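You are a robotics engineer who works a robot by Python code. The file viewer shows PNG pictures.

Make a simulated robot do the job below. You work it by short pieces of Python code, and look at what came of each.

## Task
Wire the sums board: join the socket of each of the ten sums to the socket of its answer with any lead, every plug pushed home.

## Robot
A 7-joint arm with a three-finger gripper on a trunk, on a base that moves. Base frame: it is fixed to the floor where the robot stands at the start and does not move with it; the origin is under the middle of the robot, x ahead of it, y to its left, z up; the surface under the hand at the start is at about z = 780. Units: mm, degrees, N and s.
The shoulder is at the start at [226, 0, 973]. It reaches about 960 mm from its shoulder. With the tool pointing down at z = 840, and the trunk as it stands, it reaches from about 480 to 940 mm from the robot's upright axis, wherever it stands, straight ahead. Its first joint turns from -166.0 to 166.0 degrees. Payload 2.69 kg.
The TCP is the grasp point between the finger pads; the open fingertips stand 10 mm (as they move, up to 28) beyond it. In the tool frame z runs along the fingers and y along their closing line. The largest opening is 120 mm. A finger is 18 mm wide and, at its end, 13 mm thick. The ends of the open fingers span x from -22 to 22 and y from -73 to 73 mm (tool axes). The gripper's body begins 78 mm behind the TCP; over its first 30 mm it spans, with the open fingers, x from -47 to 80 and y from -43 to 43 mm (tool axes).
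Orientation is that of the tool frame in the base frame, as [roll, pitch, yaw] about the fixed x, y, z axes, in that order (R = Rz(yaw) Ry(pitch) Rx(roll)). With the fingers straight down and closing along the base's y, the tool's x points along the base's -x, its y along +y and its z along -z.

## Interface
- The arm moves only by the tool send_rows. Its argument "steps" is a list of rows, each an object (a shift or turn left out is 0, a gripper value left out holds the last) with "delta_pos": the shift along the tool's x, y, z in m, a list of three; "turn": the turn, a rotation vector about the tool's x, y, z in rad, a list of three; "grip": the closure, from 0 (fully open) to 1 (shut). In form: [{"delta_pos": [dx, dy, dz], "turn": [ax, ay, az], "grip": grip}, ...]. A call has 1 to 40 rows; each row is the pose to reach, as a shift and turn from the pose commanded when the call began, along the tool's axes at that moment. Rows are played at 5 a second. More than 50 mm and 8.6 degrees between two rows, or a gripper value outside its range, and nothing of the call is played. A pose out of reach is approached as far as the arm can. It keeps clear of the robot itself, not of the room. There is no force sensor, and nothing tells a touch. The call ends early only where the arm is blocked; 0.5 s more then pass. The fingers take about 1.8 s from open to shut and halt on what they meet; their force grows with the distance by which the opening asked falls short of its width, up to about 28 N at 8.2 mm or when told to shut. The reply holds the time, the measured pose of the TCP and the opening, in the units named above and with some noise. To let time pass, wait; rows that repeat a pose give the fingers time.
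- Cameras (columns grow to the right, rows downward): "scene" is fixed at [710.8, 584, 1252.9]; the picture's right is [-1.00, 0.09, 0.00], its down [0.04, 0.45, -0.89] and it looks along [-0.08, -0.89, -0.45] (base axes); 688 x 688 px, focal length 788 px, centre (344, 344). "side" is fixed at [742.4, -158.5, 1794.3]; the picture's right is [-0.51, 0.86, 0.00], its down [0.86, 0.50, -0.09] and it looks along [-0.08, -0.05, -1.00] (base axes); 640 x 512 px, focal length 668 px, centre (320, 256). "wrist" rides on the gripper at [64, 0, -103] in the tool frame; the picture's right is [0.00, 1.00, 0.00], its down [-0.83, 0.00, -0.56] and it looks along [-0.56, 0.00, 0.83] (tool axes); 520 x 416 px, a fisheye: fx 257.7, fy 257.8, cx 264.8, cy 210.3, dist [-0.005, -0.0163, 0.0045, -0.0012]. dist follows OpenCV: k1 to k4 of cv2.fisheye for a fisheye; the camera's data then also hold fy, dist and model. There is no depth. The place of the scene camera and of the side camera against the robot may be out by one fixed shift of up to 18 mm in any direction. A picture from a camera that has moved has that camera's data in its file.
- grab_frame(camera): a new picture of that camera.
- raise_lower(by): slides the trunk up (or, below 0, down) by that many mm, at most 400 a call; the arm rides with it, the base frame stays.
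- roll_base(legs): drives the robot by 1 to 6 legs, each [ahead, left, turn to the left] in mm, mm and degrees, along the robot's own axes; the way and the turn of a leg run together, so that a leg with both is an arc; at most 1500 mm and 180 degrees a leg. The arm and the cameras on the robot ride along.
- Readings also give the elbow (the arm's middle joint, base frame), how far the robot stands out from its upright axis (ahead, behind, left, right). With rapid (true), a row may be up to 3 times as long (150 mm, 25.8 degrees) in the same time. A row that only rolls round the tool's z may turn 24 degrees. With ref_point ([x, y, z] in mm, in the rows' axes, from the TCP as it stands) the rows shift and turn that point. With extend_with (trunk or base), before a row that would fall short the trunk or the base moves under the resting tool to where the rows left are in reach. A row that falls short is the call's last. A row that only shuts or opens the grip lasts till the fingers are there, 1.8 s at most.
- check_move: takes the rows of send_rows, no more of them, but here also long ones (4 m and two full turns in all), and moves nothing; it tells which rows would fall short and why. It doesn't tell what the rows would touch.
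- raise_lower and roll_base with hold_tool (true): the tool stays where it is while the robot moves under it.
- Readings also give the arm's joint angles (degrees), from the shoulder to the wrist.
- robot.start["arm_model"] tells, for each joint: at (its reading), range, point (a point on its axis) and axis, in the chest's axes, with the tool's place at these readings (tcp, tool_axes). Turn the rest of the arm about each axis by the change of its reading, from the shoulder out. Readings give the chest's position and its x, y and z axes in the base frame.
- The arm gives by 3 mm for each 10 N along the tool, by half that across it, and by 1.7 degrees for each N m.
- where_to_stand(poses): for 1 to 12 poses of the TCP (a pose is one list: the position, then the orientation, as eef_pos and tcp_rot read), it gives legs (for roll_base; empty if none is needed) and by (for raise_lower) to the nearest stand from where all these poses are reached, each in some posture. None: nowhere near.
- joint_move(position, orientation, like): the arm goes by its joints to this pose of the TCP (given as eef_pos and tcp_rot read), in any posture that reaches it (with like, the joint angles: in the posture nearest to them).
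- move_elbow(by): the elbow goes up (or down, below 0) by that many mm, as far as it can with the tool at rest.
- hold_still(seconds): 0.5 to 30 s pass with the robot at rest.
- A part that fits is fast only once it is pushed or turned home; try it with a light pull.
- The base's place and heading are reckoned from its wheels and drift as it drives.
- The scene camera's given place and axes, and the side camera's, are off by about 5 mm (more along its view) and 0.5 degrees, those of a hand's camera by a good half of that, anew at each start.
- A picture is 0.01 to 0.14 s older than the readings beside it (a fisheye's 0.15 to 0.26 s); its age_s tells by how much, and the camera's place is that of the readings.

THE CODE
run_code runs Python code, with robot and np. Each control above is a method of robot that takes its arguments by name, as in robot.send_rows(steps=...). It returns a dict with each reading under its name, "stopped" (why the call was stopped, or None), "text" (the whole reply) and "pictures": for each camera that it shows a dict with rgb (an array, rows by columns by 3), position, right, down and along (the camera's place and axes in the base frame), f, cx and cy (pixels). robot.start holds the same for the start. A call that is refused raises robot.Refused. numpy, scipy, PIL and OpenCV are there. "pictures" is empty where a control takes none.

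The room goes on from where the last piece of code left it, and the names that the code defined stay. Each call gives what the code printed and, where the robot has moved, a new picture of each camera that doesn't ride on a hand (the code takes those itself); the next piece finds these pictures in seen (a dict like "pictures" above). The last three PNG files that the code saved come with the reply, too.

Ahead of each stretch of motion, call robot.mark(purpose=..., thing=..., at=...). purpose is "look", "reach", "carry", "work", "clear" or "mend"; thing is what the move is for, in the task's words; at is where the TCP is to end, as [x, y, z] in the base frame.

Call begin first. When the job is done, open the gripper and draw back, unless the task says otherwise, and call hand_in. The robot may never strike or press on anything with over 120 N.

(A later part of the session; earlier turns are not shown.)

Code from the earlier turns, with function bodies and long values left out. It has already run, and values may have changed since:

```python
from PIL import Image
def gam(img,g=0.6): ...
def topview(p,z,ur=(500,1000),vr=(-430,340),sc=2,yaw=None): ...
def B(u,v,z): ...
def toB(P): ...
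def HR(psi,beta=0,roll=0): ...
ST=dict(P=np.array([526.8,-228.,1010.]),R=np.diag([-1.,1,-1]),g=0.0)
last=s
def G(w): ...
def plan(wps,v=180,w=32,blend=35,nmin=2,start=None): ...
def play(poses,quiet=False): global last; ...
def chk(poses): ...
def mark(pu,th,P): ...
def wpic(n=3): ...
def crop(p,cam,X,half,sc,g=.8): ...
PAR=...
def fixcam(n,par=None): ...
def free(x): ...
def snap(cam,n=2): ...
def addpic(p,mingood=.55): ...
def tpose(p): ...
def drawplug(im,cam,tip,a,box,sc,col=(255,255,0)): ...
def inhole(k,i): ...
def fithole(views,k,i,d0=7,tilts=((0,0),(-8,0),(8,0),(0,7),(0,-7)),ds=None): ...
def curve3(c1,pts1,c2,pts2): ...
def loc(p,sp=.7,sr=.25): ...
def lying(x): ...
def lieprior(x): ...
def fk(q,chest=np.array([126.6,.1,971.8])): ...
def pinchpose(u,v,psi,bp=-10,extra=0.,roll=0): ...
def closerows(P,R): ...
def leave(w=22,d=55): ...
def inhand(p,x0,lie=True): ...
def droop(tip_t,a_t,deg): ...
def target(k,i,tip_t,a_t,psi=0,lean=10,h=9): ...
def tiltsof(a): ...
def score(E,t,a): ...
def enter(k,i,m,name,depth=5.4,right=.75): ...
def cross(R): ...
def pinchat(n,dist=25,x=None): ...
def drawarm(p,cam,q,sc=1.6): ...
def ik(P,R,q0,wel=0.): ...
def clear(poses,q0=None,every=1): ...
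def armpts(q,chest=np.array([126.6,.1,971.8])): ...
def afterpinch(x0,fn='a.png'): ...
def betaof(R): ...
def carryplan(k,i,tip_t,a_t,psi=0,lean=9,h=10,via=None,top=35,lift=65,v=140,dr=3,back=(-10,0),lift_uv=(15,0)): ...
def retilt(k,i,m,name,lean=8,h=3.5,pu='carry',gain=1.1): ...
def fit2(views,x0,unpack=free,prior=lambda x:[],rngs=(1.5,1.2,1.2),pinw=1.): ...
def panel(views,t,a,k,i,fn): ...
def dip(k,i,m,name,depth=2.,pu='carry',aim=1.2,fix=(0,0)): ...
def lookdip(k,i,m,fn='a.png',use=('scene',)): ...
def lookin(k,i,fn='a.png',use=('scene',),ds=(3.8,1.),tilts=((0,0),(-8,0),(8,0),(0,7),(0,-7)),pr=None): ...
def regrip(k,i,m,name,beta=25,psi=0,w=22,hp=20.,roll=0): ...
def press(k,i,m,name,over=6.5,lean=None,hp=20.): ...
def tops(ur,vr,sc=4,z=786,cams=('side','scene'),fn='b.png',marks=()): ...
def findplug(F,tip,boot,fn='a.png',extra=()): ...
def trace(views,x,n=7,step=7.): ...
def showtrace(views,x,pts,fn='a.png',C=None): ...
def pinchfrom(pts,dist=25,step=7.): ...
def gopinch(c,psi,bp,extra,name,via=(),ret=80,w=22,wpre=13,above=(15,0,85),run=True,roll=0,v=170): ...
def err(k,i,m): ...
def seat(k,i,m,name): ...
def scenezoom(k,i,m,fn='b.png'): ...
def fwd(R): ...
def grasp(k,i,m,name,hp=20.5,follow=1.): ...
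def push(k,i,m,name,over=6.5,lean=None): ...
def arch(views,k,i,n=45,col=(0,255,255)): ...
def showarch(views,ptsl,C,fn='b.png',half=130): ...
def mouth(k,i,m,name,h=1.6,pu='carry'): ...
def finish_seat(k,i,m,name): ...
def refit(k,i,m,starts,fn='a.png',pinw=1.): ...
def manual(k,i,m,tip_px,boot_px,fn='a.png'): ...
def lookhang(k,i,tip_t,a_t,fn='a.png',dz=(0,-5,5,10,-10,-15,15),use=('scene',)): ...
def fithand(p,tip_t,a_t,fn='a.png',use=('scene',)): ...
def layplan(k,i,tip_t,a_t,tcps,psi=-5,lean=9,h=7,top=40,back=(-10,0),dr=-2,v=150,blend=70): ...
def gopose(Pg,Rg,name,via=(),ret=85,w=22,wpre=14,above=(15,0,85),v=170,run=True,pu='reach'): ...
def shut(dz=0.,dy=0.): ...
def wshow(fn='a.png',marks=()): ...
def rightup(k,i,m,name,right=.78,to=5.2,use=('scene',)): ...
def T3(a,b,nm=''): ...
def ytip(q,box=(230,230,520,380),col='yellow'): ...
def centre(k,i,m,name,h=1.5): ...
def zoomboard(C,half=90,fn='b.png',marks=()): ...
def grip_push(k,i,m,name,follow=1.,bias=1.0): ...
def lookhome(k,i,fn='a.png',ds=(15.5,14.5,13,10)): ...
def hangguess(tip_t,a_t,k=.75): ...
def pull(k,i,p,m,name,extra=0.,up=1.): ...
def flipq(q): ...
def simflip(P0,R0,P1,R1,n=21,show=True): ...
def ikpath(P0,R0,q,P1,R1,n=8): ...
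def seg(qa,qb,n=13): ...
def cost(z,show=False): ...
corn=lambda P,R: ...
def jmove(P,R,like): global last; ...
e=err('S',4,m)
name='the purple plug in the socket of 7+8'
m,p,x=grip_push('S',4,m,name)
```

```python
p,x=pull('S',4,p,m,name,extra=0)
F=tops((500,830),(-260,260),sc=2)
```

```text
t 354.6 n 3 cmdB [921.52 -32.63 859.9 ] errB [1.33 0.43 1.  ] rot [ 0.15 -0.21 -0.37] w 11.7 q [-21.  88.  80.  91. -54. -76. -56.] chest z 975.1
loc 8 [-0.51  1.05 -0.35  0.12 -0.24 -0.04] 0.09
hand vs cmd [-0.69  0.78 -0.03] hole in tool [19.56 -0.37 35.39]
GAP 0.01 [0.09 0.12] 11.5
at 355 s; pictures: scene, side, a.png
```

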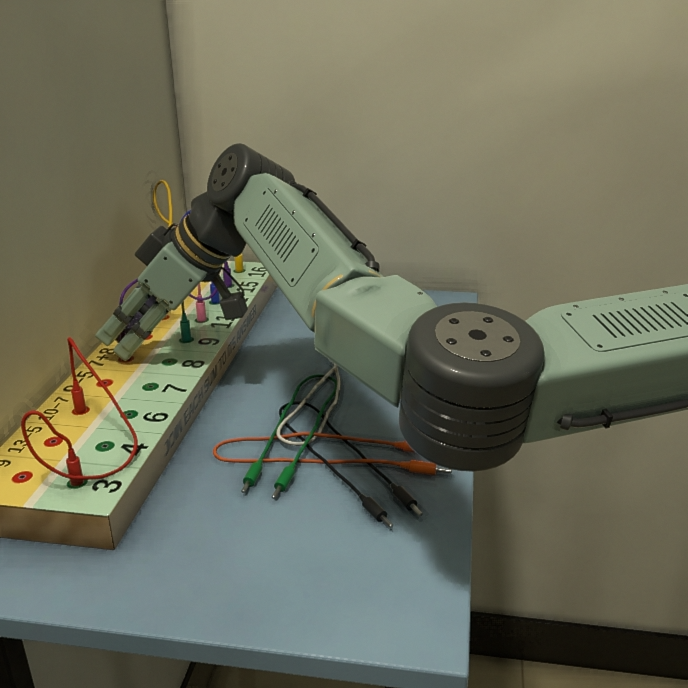

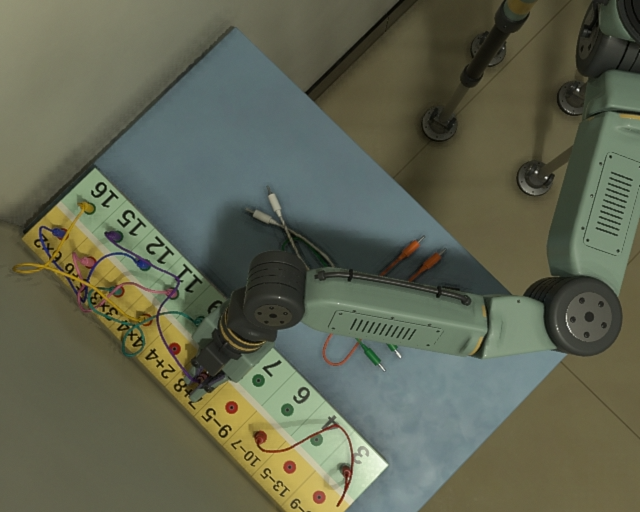

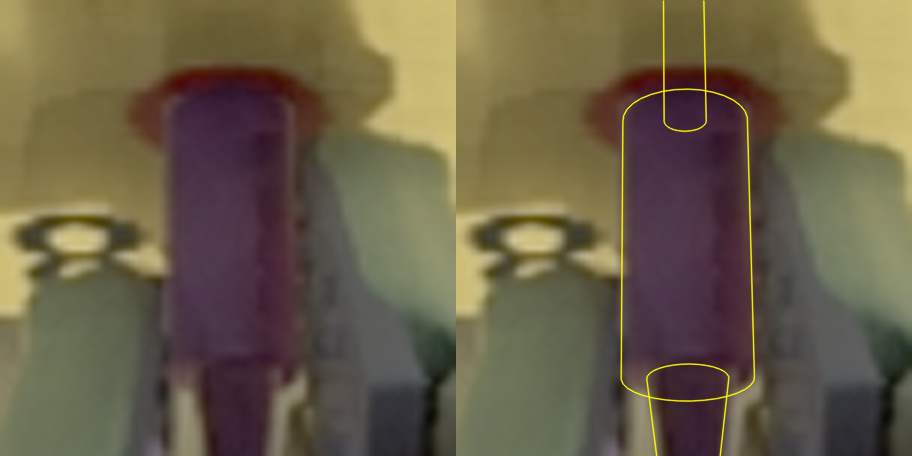

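```python
F=tops((500,830),(-260,220),sc=2,fn='c.png')
sc_=F['scene']['rgb']; Image.fromarray(gam(sc_[330:545,190:470],.8)).resize((1400,1075),Image.BICUBIC).save('d.png')
print(PAR.keys())
for k_ in PAR: 
    if any(c in k_ for c in ('green','white','orange','black')): print(k_,PAR[k_])
```

```text
dict_keys(['side', 'scene', 'he', 'board', 'tz', 'dim', 'fing', 'e0', 'e1', 'red_a', 'red_b', 'black_a', 'black_b', 'orange_a', 'orange_b', 'green_a', 'green_b', 'purple_a', 'purple_b', 'yellow_a', 'yellow_b', 'white_a', 'white_b', 'teal_a', 'teal_b', 'pink_a', 'pink_b', 'blue_a', 'blue_b', 'e4', 'e5', 'e2', 'e6', 'e7', 'e8', 'e9', 'e10', 'e11', 'e12', 'e13', 'e14', 'e15', 'e17', 'e18', 'e19', 'e20', 'e21', 'e22', 'e24', 'e25', 'e26', 'e27', 'e28', 'e29', 'e30', 'e31', 'e32', 'e33', 'e34', 'e35', 'e37', 'e38', 'e39', 'e40', 'e41', 'e42', 'e43', 'e44', 'e46', 'e47', 'e48', 'e49', 'e50', 'e51', 'e52', 'e53', 'e55', 'e56', 'e57', 'e58', 'e59', 'e60', 'e61', 'e62', 'e67', 'e68', 'e69', 'e70', 'e71', 'e72', 'e73', 'e74', 'e75', 'e78', 'e79', 'e80', 'e81', 'e82', 'e83', 'e84', 'e85', 'e86', 'e87', 'e90', 'e91', 'e92', 'e93', 'e94', 'e95', 'e96', 'e97', 'e98', 'e99', 'e100', 'e101', 'e102', 'e103', 'e104', 'e105', 'e107', 'e108', 'e109', 'e110', 'e111', 'e112', 'e113', 'e114', 'e115', 'e116', 'e117', 'e119', 'e120', 'e121', 'e122', 'e123', 'e124', 'e125', 'e126', 'e127', 'e128', 'e129', 'e130', 'e131', 'e132', 'e133', 'e134', 'e135', 'e136', 'e137', 'e138', 'e139', 'e140'])
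black_a [591.24 179.12 -49.39]
black_b [566.49 159.4  -52.79]
orange_a [542.1   86.87  -3.65]
orange_b [550.64  51.52  -0.34]
green_a [ 739.72  146.58 -100.27]
green_b [708.31 154.4  -97.77]
white_a [ 631.72 -165.94   64.75]
white_b [ 602.27 -154.13   67.21]
at 355 s; pictures: c.png, d.png
```

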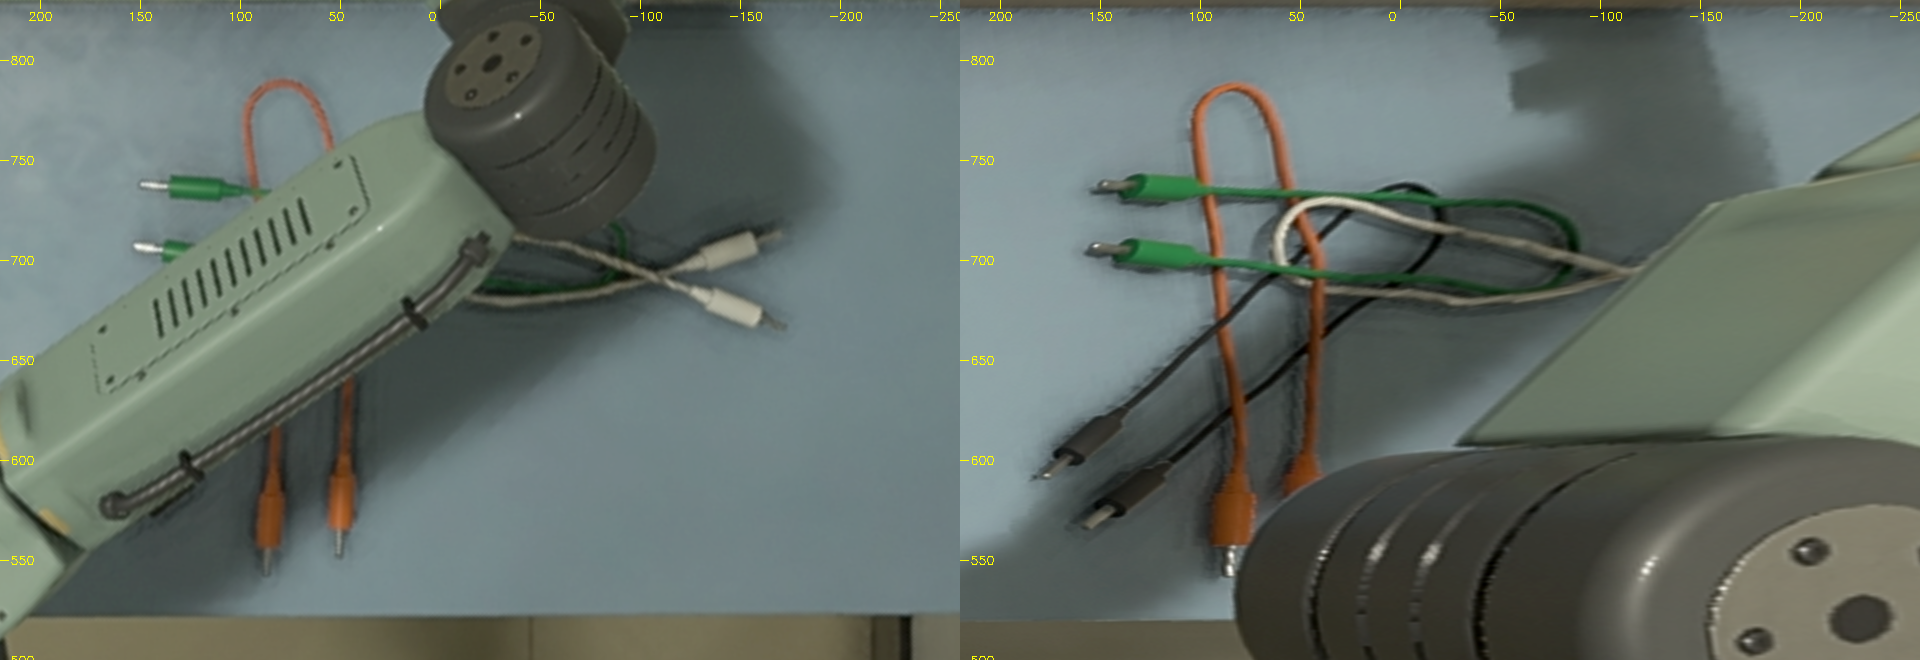

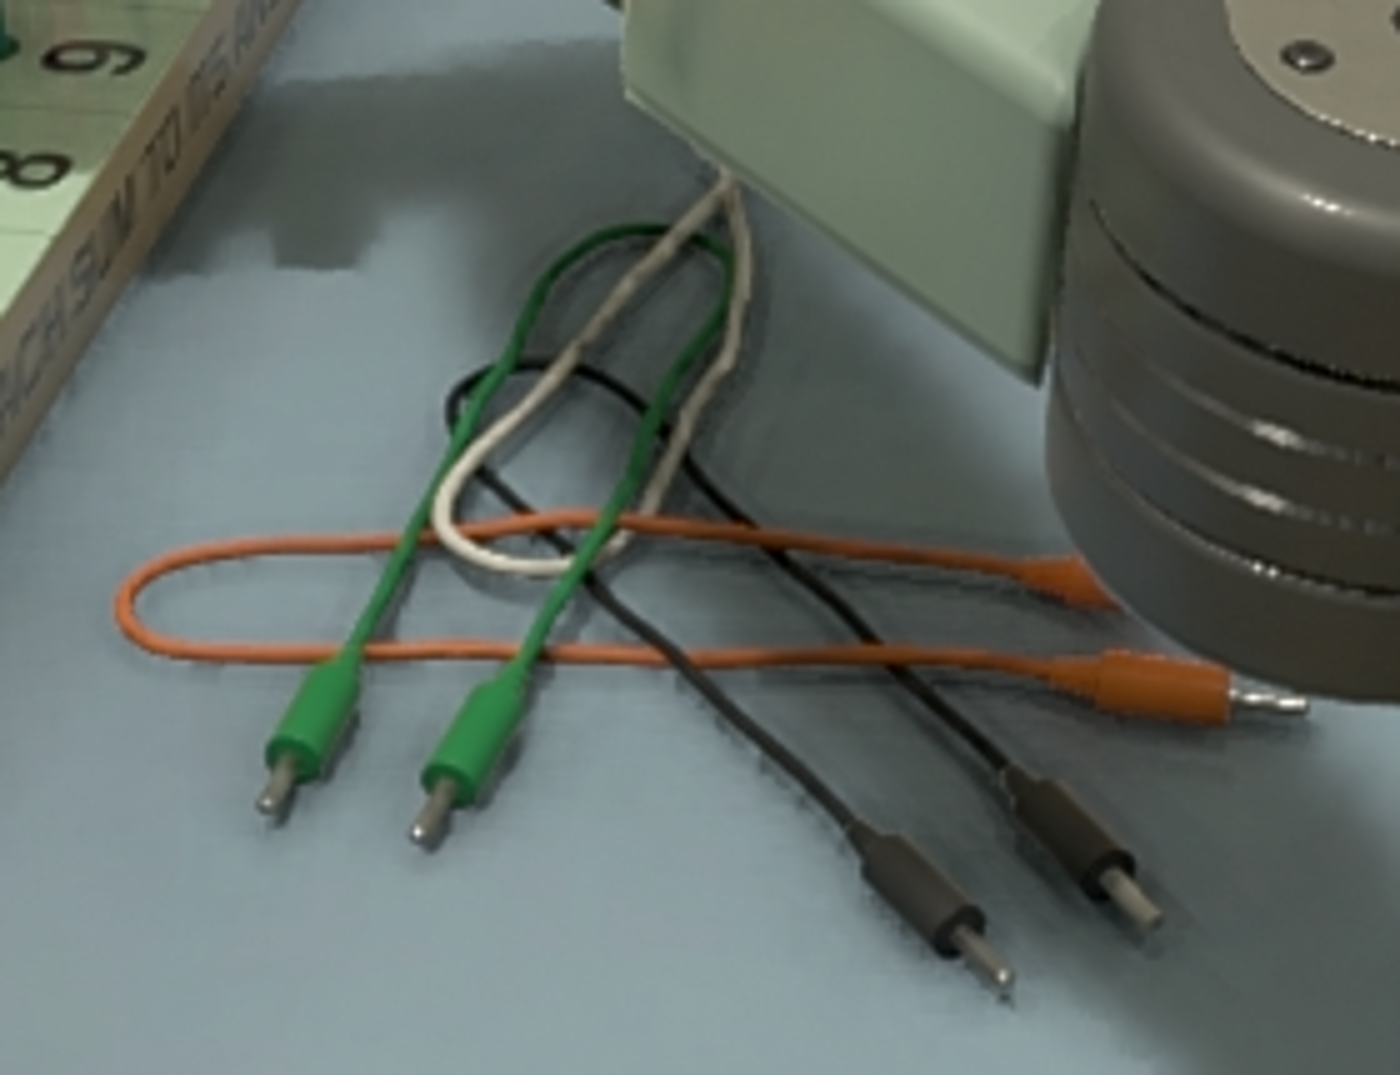

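```python
sd=snap('side',12); cd=fixcam('side')
im=topview(dict(cd,rgb=gam(sd['rgb'],.7)),786,(650,740),(-190,-50),10)
Image.fromarray(im).save('a.png')
```

```text
at 355 s; pictures: a.png
```

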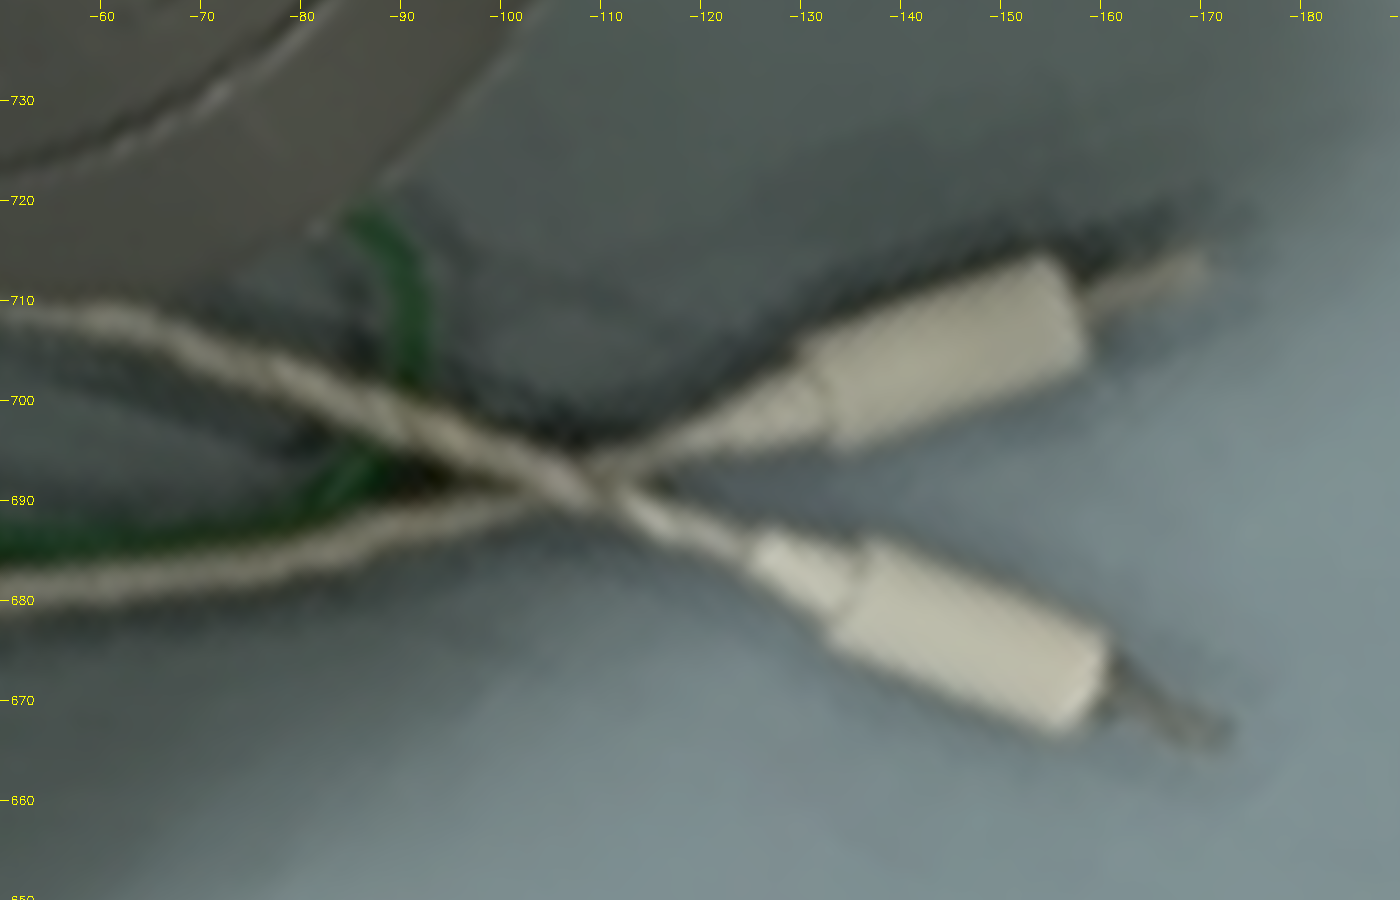

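```python
F={'side':sd}
x,views=findplug(F,(666.5,-173),(684.5,-125))
t0,a0=lying(x); print(toB(t0),toB(t0+51*a0))
wa=np.array([B(*q) for q in [(684.7,-124.5,786.8),(688.2,-116,787),(691.5,-108,787),(695,-99,786.6),(698.5,-89.5,786),(701.8,-80,785.6),(705,-71,785.2),(708,-62,785)]])
Rg=HR(69,-4); Pg=B(698.3,-90,784.2)-Rg@[0,0,24.2]
print(toB(Pg))
name='the white lead'
gopose(Pg+[0,0,10],Rg,name,via=[(790,-55,955)],ret=85,wpre=10,above=(15,8,75),run=False)
```

```text
plug [ 665.84 -172.36  791.44   68.08   -6.58] 0.08 [32.3]
[ 665.84 -172.36  791.44] [ 684.75 -125.36  785.59]
[698.9  -88.42 808.34]
22 every row is in reach
clearance {'side': (237, 'hand'), 'back': (26, 'hand'), 'table': (10, 'hand')} q end [ -18.   81.   70.  102.  -87. -109. -136.] ik err 0.0
at 355 s; pictures: scene, side
```

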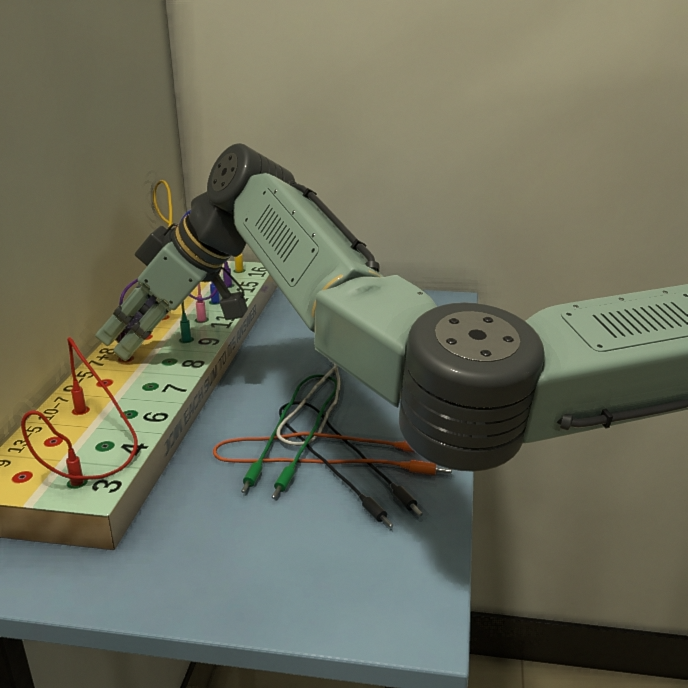

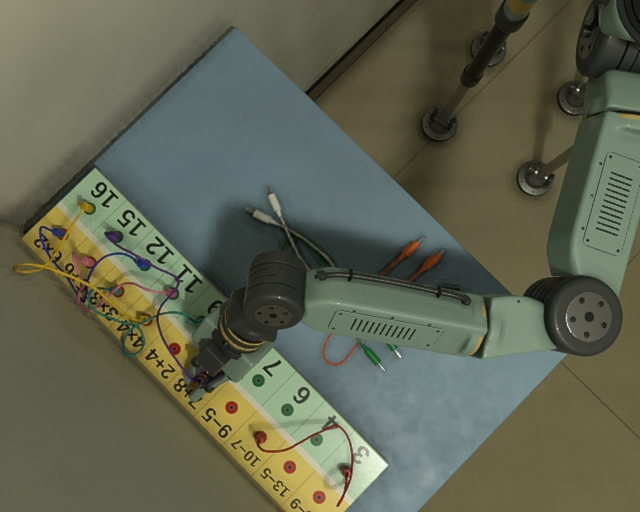

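```python
gopose(Pg+[0,0,10],Rg,name,via=[(790,-55,955)],ret=85,wpre=10,above=(15,8,75))
p=wshow(marks=wa); addpic(p); loc(p,2.5,.4); Pm,Rm=tpose(p); print('hand-cmd',toB(Pm-ST['P'])); print((wa-Pm)@Rm)
sc=snap('scene',6); im,box=crop(sc,fixcam('scene'),B(698,-90,790),60,8,.7); Image.fromarray(im).save('b.png')
```

```text
22 every row is in reach
clearance {'side': (237, 'hand'), 'back': (26, 'hand'), 'table': (10, 'hand')} q end [ -18.   81.   70.  102.  -87. -109. -136.] ik err 0.0
t 359.8 n 22 cmdB [698.9  -88.42 818.34] errB [-1.05  0.01 -0.14] rot [-0.11 -0.28 -0.18] w 14.9 q [ -22.   93.   81.  102.  -97.  -96. -136.] chest z 974.3
loc 2 [ 0.55 -0.24  1.26 -0.02 -0.11 -0.02] 0.0
hand-cmd [ 0.04 -0.32  1.07]
[[ 36.16   0.61  35.17]
 [ 27.01   0.39  34.34]
 [ 18.38   0.18  33.75]
 [  8.72   0.14  33.49]
 [ -1.42   0.28  33.39]
 [-11.48   0.61  33.11]
 [-21.03   0.85  32.85]
 [-30.5    1.28  32.4 ]]
at 360 s; pictures: scene, side, a.png, b.png
```

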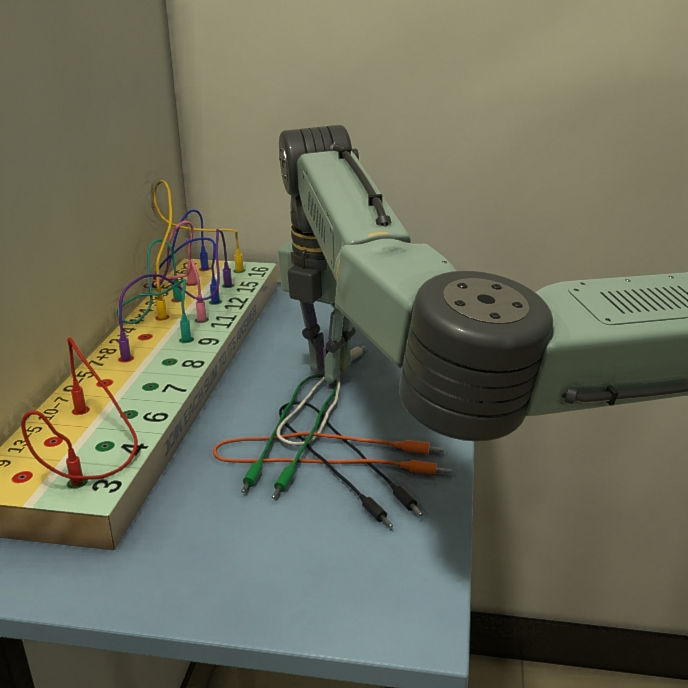

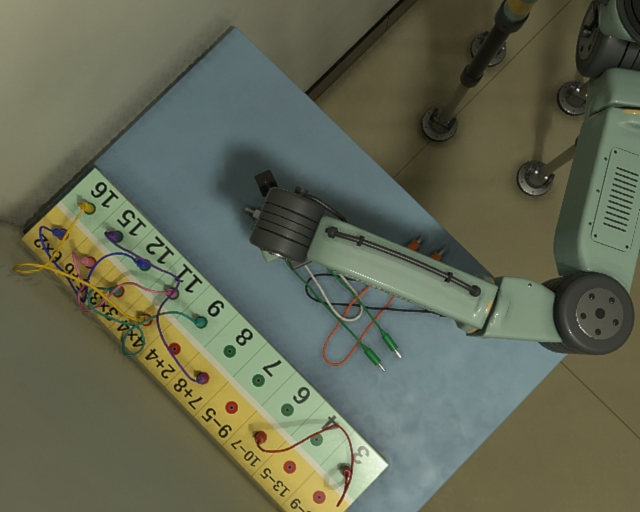

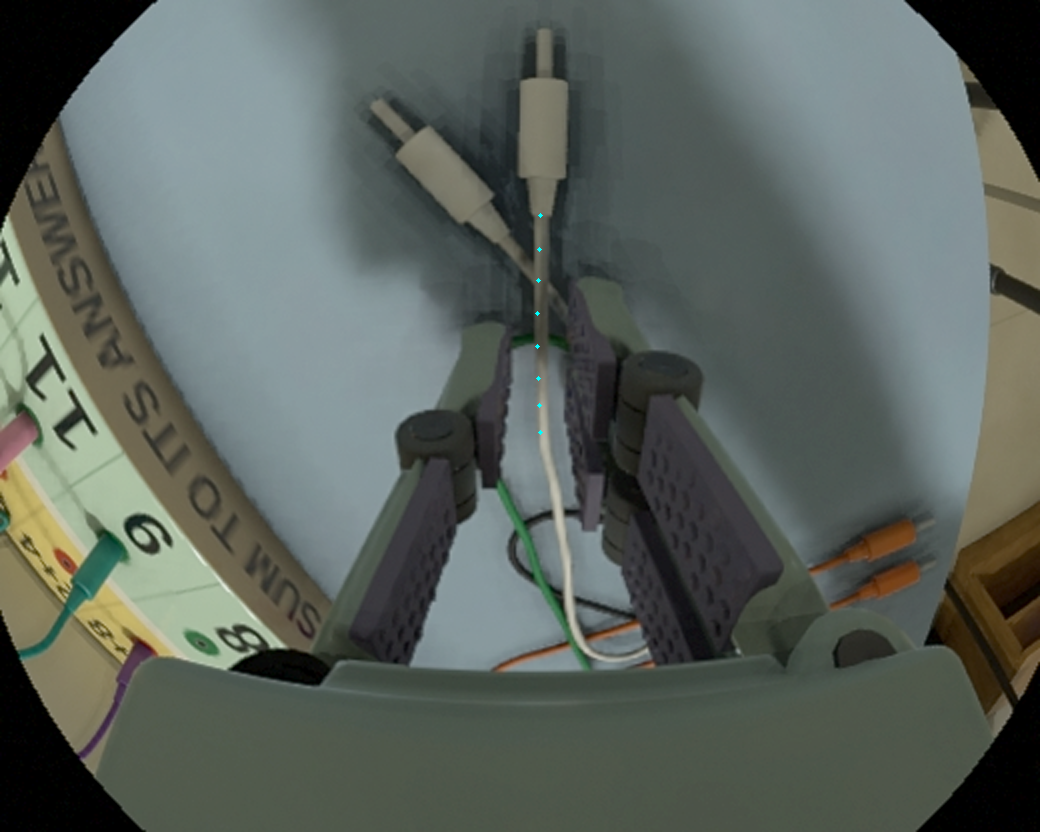

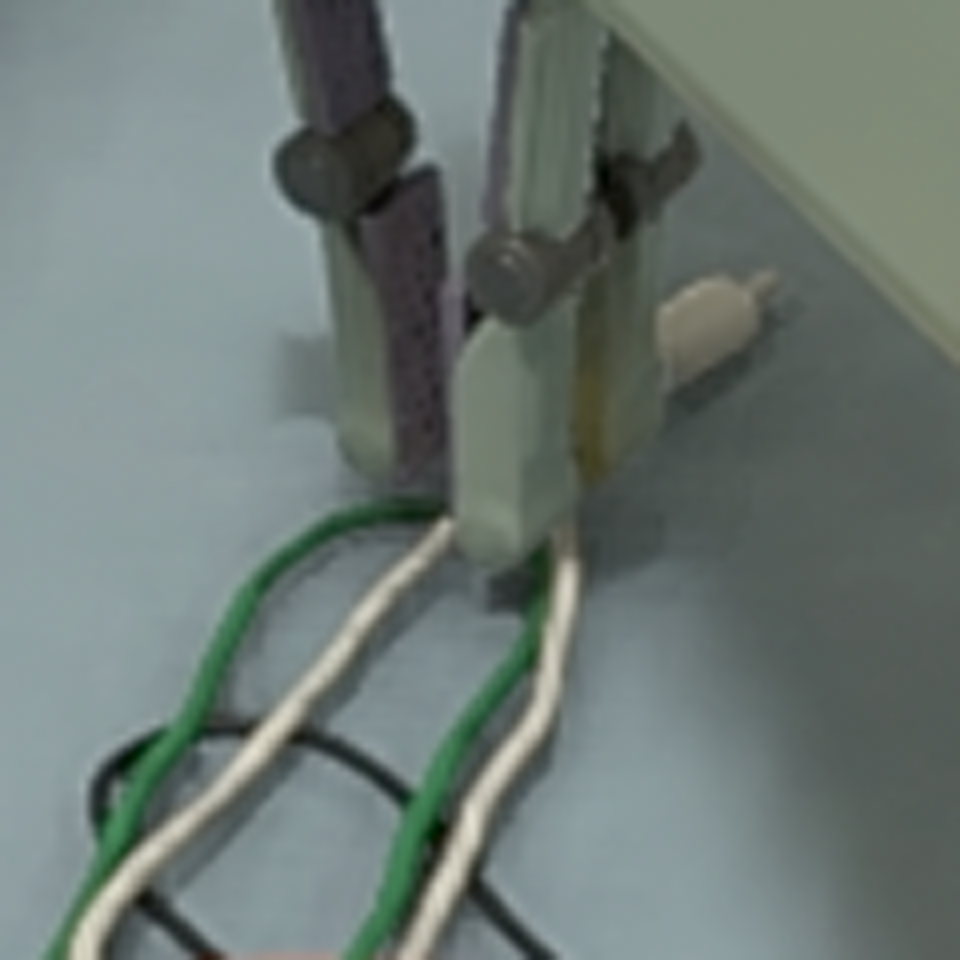

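```python
P=ST['P'].copy(); R=ST['R']; Pe=P+[0,0,-11.2]+R[:,1]*.2
mark('reach',name,Pe)
play([(P+(Pe-P)*.15,R,G(7)),(P+(Pe-P)*.5,R,G(7)),(P+(Pe-P)*.85,R,G(7)),(Pe,R,G(7)),(Pe,R,1.),(Pe,R,1.)])
p=wpic(3); addpic(p); loc(p,2.5,.4); Pm,Rm=tpose(p); print('hand-cmd',toB(Pm-ST['P'])); print(((wa-Pm)@Rm)[2:7])
Image.fromarray(gam(p['rgb'][10:260,150:400],.7)).resize((1000,1000),Image.BICUBIC).save('a.png')
sc=snap('scene',6); im,box=crop(sc,fixcam('scene'),B(698,-90,790),60,8,.7); Image.fromarray(im).save('b.png')
```

```text
t 361.6 n 6 cmdB [698.72 -88.35 807.14] errB [-0.38 -0.35  3.46] rot [-0.32  0.01 -0.1 ] w 3.2 q [ -22.   92.   81.  102.  -97.  -95. -136.] chest z 974.3
loc 1 [ 0.5  -0.41  1.62 -0.03 -0.14 -0.03] 0.0
hand-cmd [ 0.61 -0.54  3.41]
[[ 18.91   0.53  24.96]
 [  9.25   0.49  24.67]
 [ -0.89   0.63  24.55]
 [-10.94   0.95  24.23]
 [-20.5    1.19  23.95]]
at 362 s; pictures: scene, side, a.png, b.png
```

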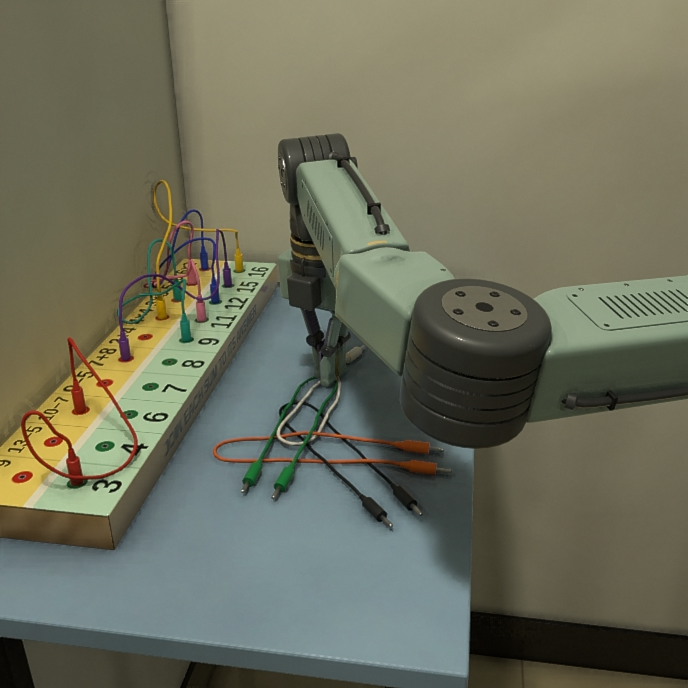

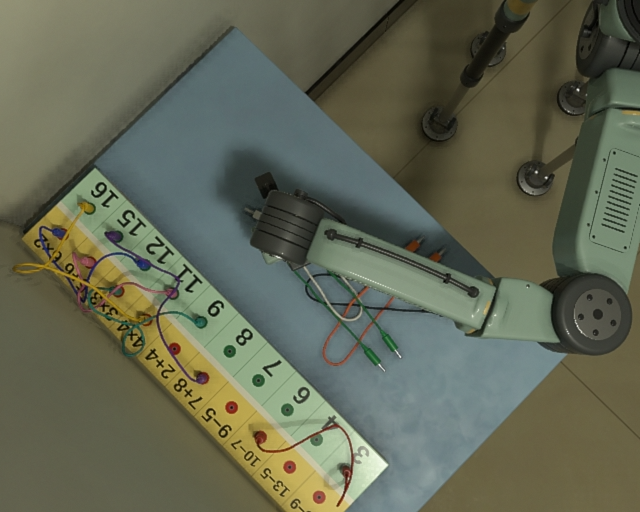

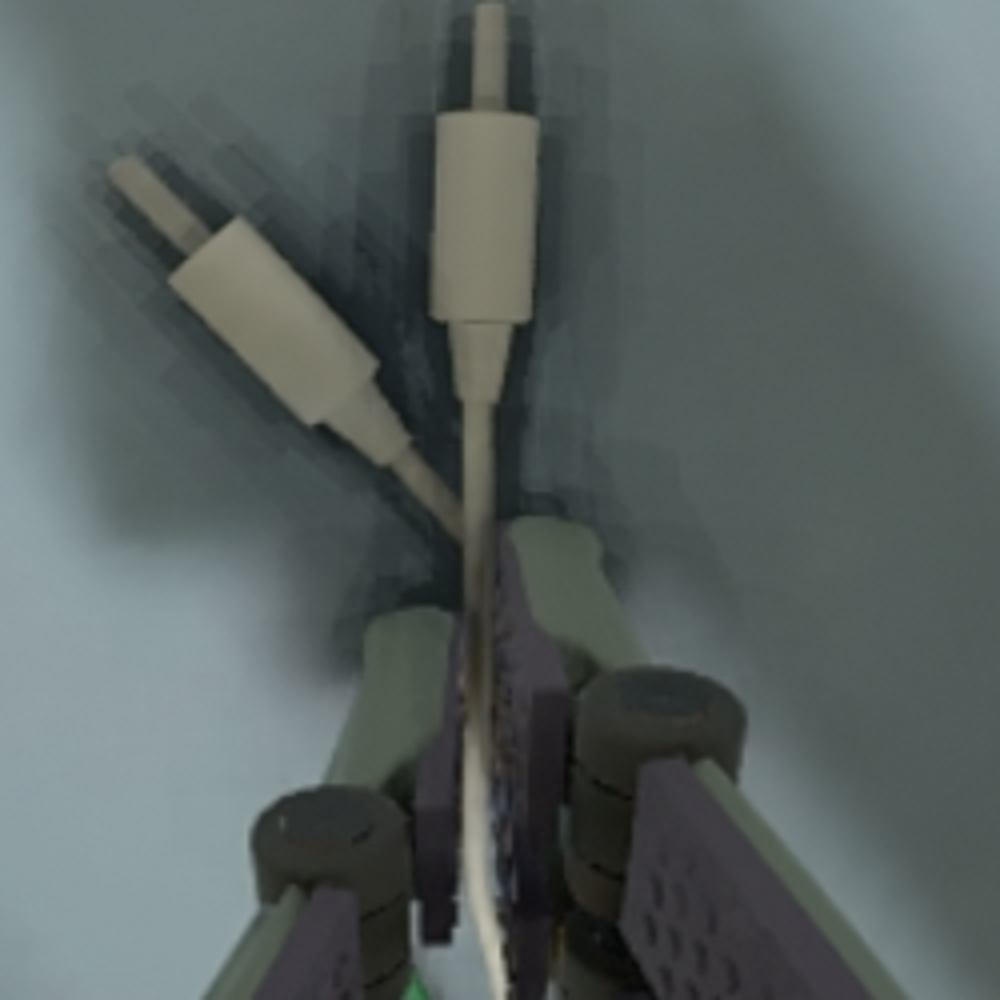

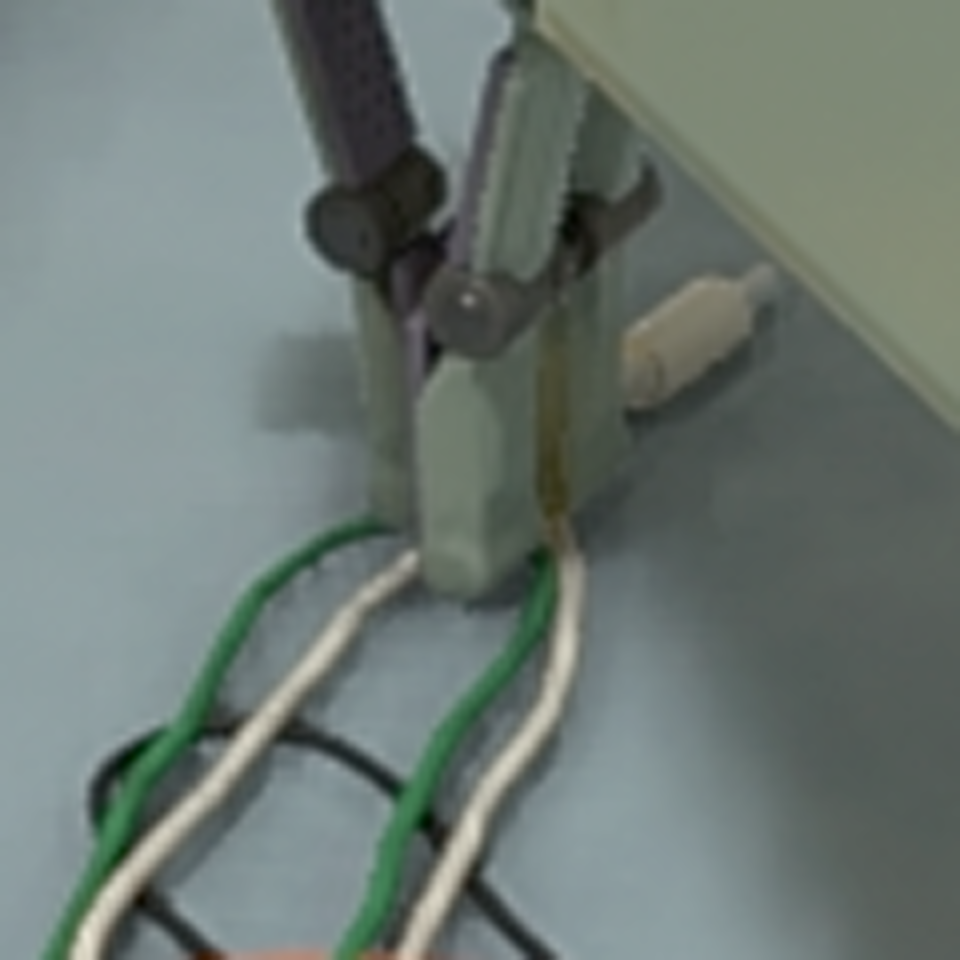

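```python
t0,a0=lying(x); tip_t,a_t=fithand(p,(t0-Pm)@Rm,a0@Rm,use=())
ps=plan([(B(699,-86,840),HR(69,-2),1),(B(702,-55,890),HR(58,3),1)],v=110,blend=30)
print(chk(ps)); mark('carry','the white lead: draw it out of the heap',B(640,60,1165)); play(ps)
p=wshow(); sc=snap('scene',5); im,box=crop(sc,fixcam('scene'),B(700,-30,820),120,4,.7); Image.fromarray(im).save('b.png')
```

```text
wrist [87.45  0.88 26.2  -0.03 -0.08] 36.5
every row is in reach
t 363.8 n 9 cmdB [702. -55. 890.] errB [ 0.61 -0.27 -0.4 ] rot [-0.08  0.05  0.1 ] w 3.2 q [ -23.  103.   78.  100. -103. -100. -123.] chest z 974.3
at 366 s; pictures: scene, side, a.png, b.png
```

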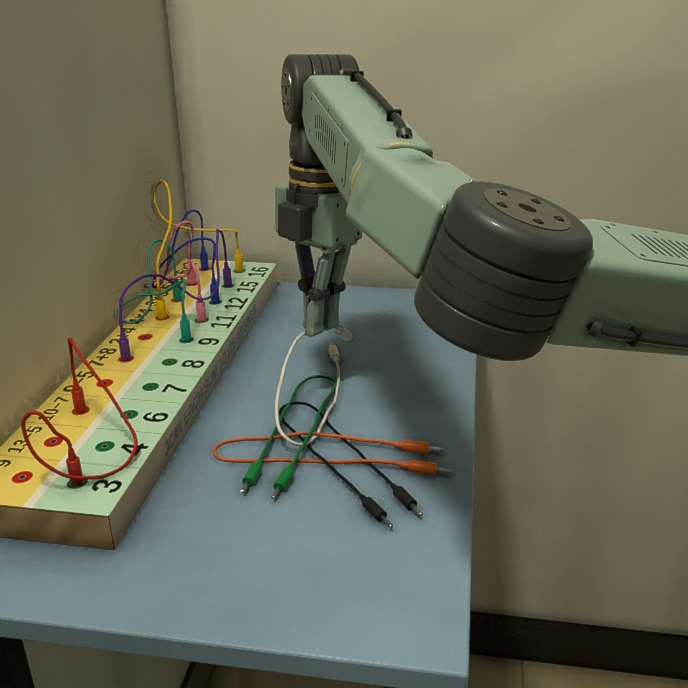

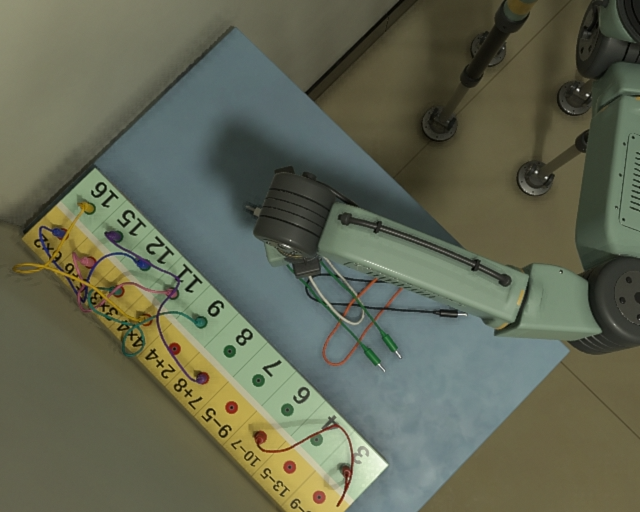

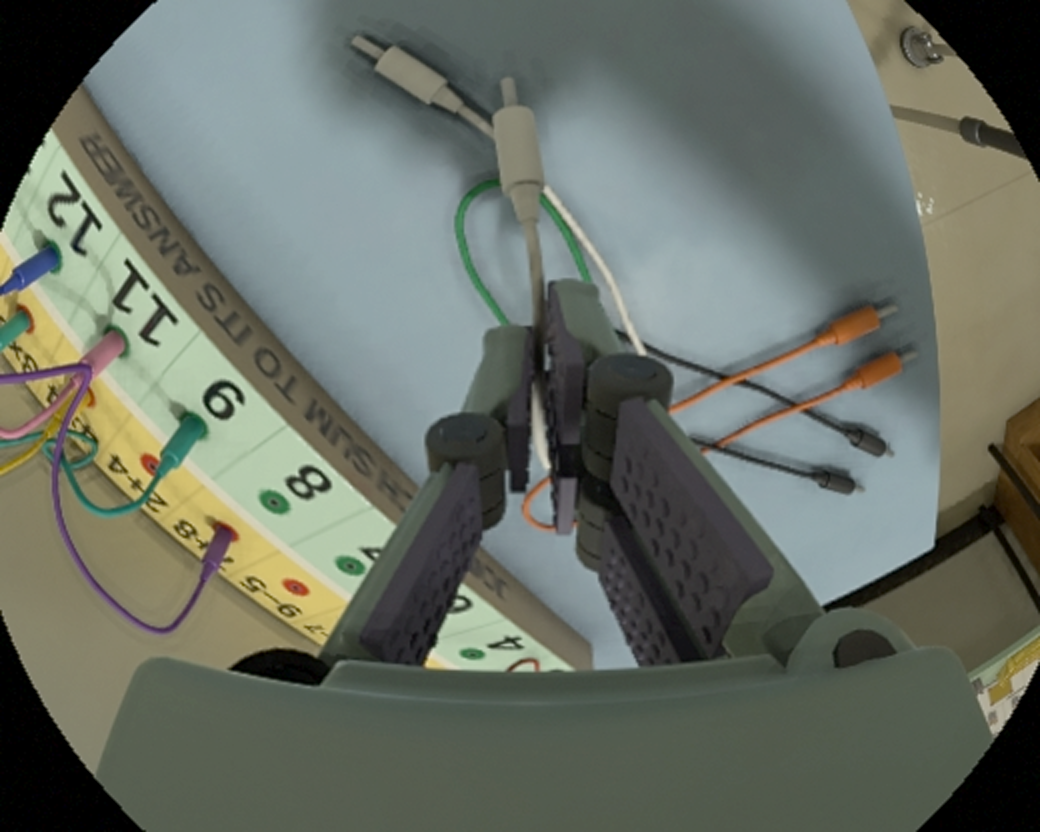

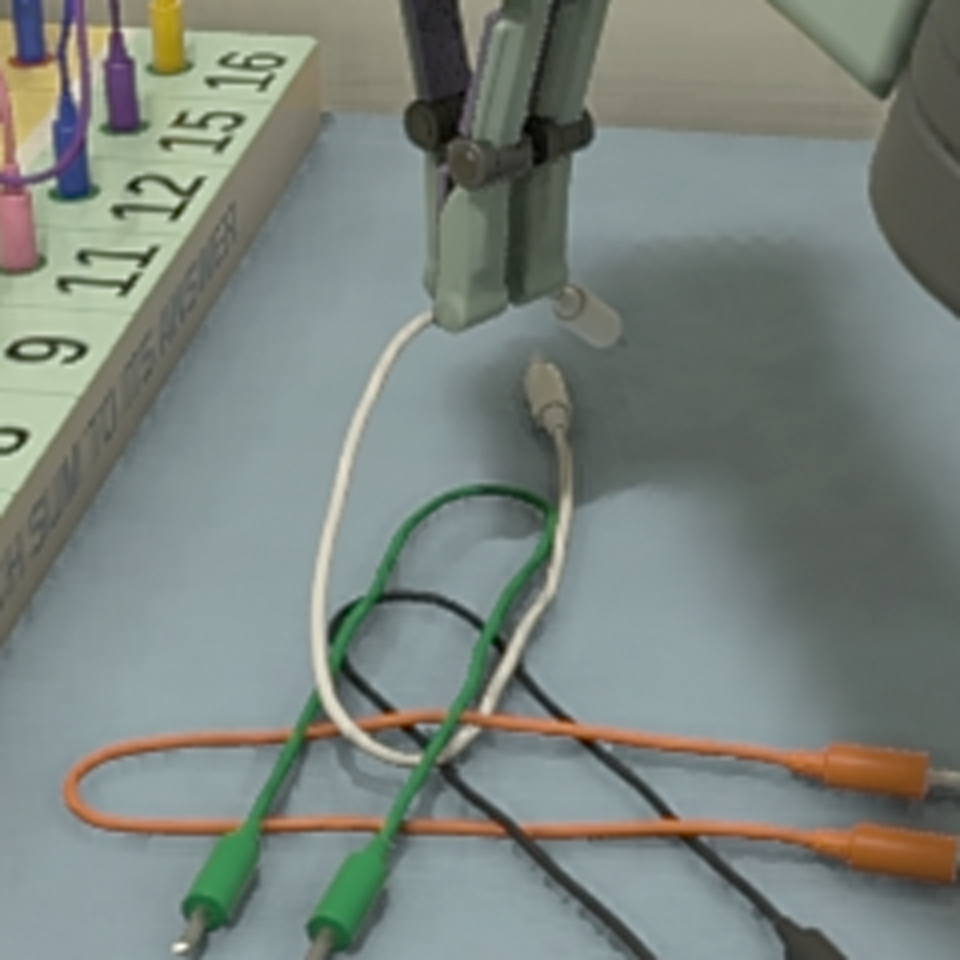

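```python
addpic(p); loc(p,1.5,.3)
tip_t,a_t=fithand(p,*droop(tip_t,a_t,16))
ps=plan([(B(712,90,940),HR(45,5),1),(B(712,265,1030),HR(25,12),1),(B(690,200,1125),HR(10,24),1),(B(655,85,1160),HR(0,34),1)],v=130,blend=70)
t_=chk(ps); print(len(ps),t_); clear(ps,every=2)
if t_.startswith('every'):
    mark('carry','the white lead: draw it out of the heap',ps[-1][0]); play(ps)
sc=snap('scene',3); im,box=crop(sc,fixcam('scene'),B(700,50,860),170,3,.7); Image.fromarray(im).save('b.png')
```

```text
loc 7 [-0.7  -0.35  1.79 -0.04 -0.04  0.  ] 0.04
wrist [73.53 -9.33 60.87  0.17 -0.92] 31.1
stereo [74.59 -9.39 57.86  0.16 -0.78] [35.3, 6.4]
27 every row is in reach
clearance {'side': (264, 'hand'), 'back': (223, 'hand'), 'table': (82, 'hand')} q end [ -51.  114.   42.  106. -102. -104.  -52.] ik err 0.0
t 377.3 n 27 cmdB [ 655.   85. 1160.] errB [ 0.83  0.29 -2.3 ] rot [-0.08 -0.    0.14] w 3.2 q [ -52.  115.   43.  106. -102. -102.  -51.] chest z 971.9
at 378 s; pictures: scene, side, a.png, b.png
```

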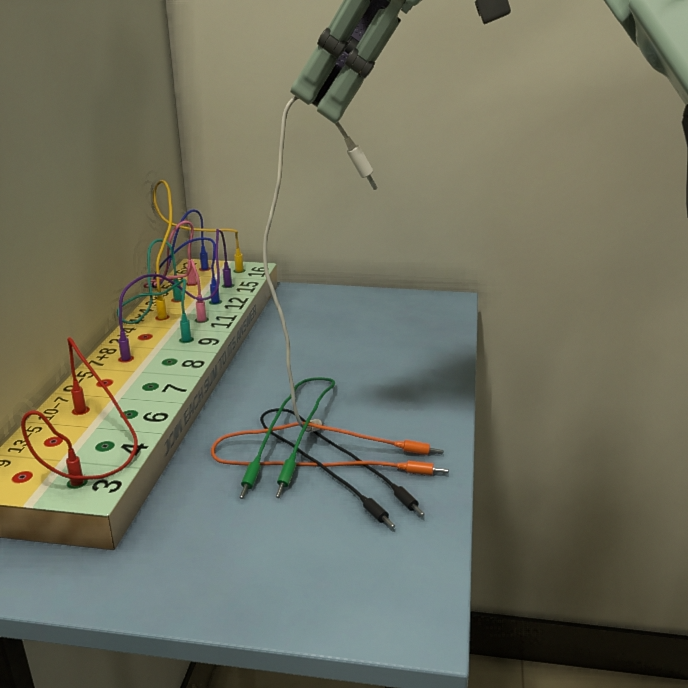

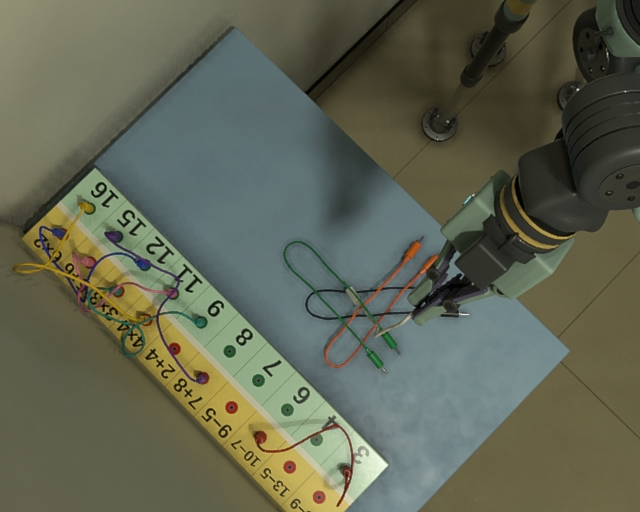

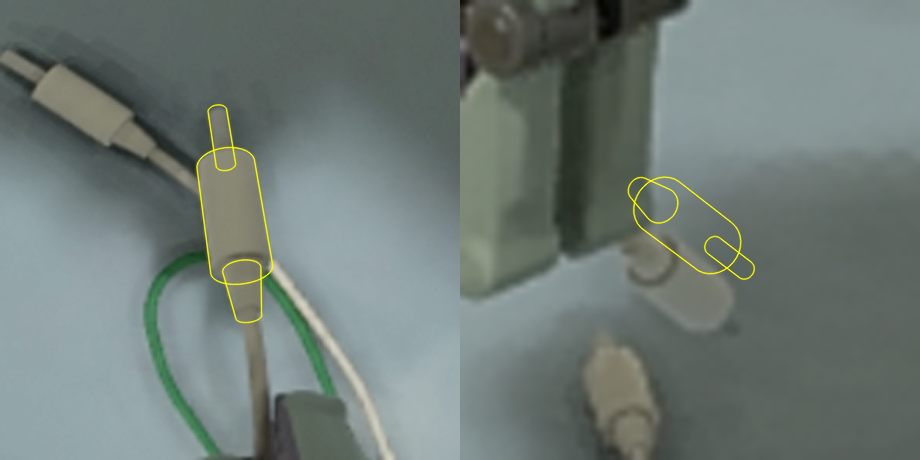

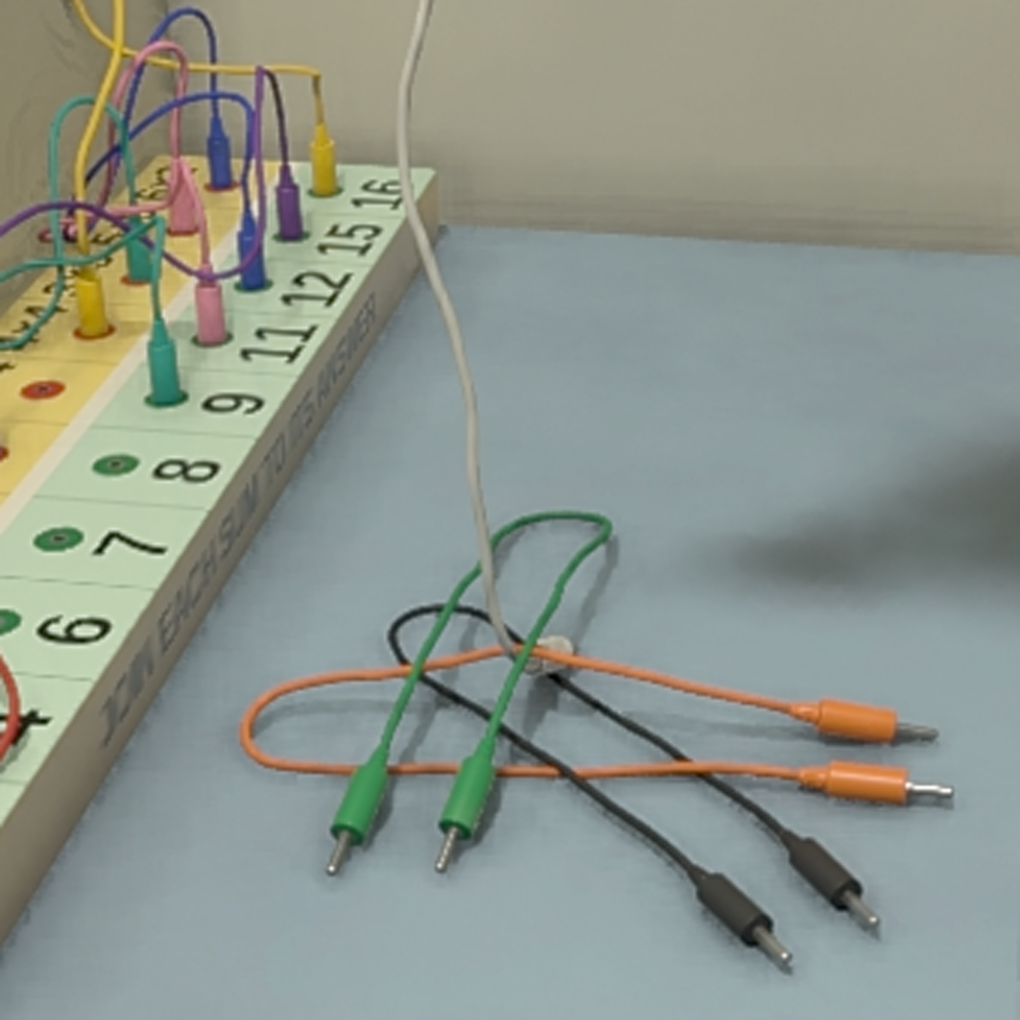

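```python
sc=snap('scene',8); sd=snap('side',8)
i1,b1=crop(sc,fixcam('scene'),B(685,40,810),60,7,.7); i2,b2=crop(sd,fixcam('side'),B(690,50,800),60,7,.7)
Image.fromarray(np.hstack([i1,i2])).save('b.png'); print(b1,b2)
p=wshow()
```

```text
[258 355 378 475] [300 240 420 360]
at 383 s; pictures: b.png, a.png
```

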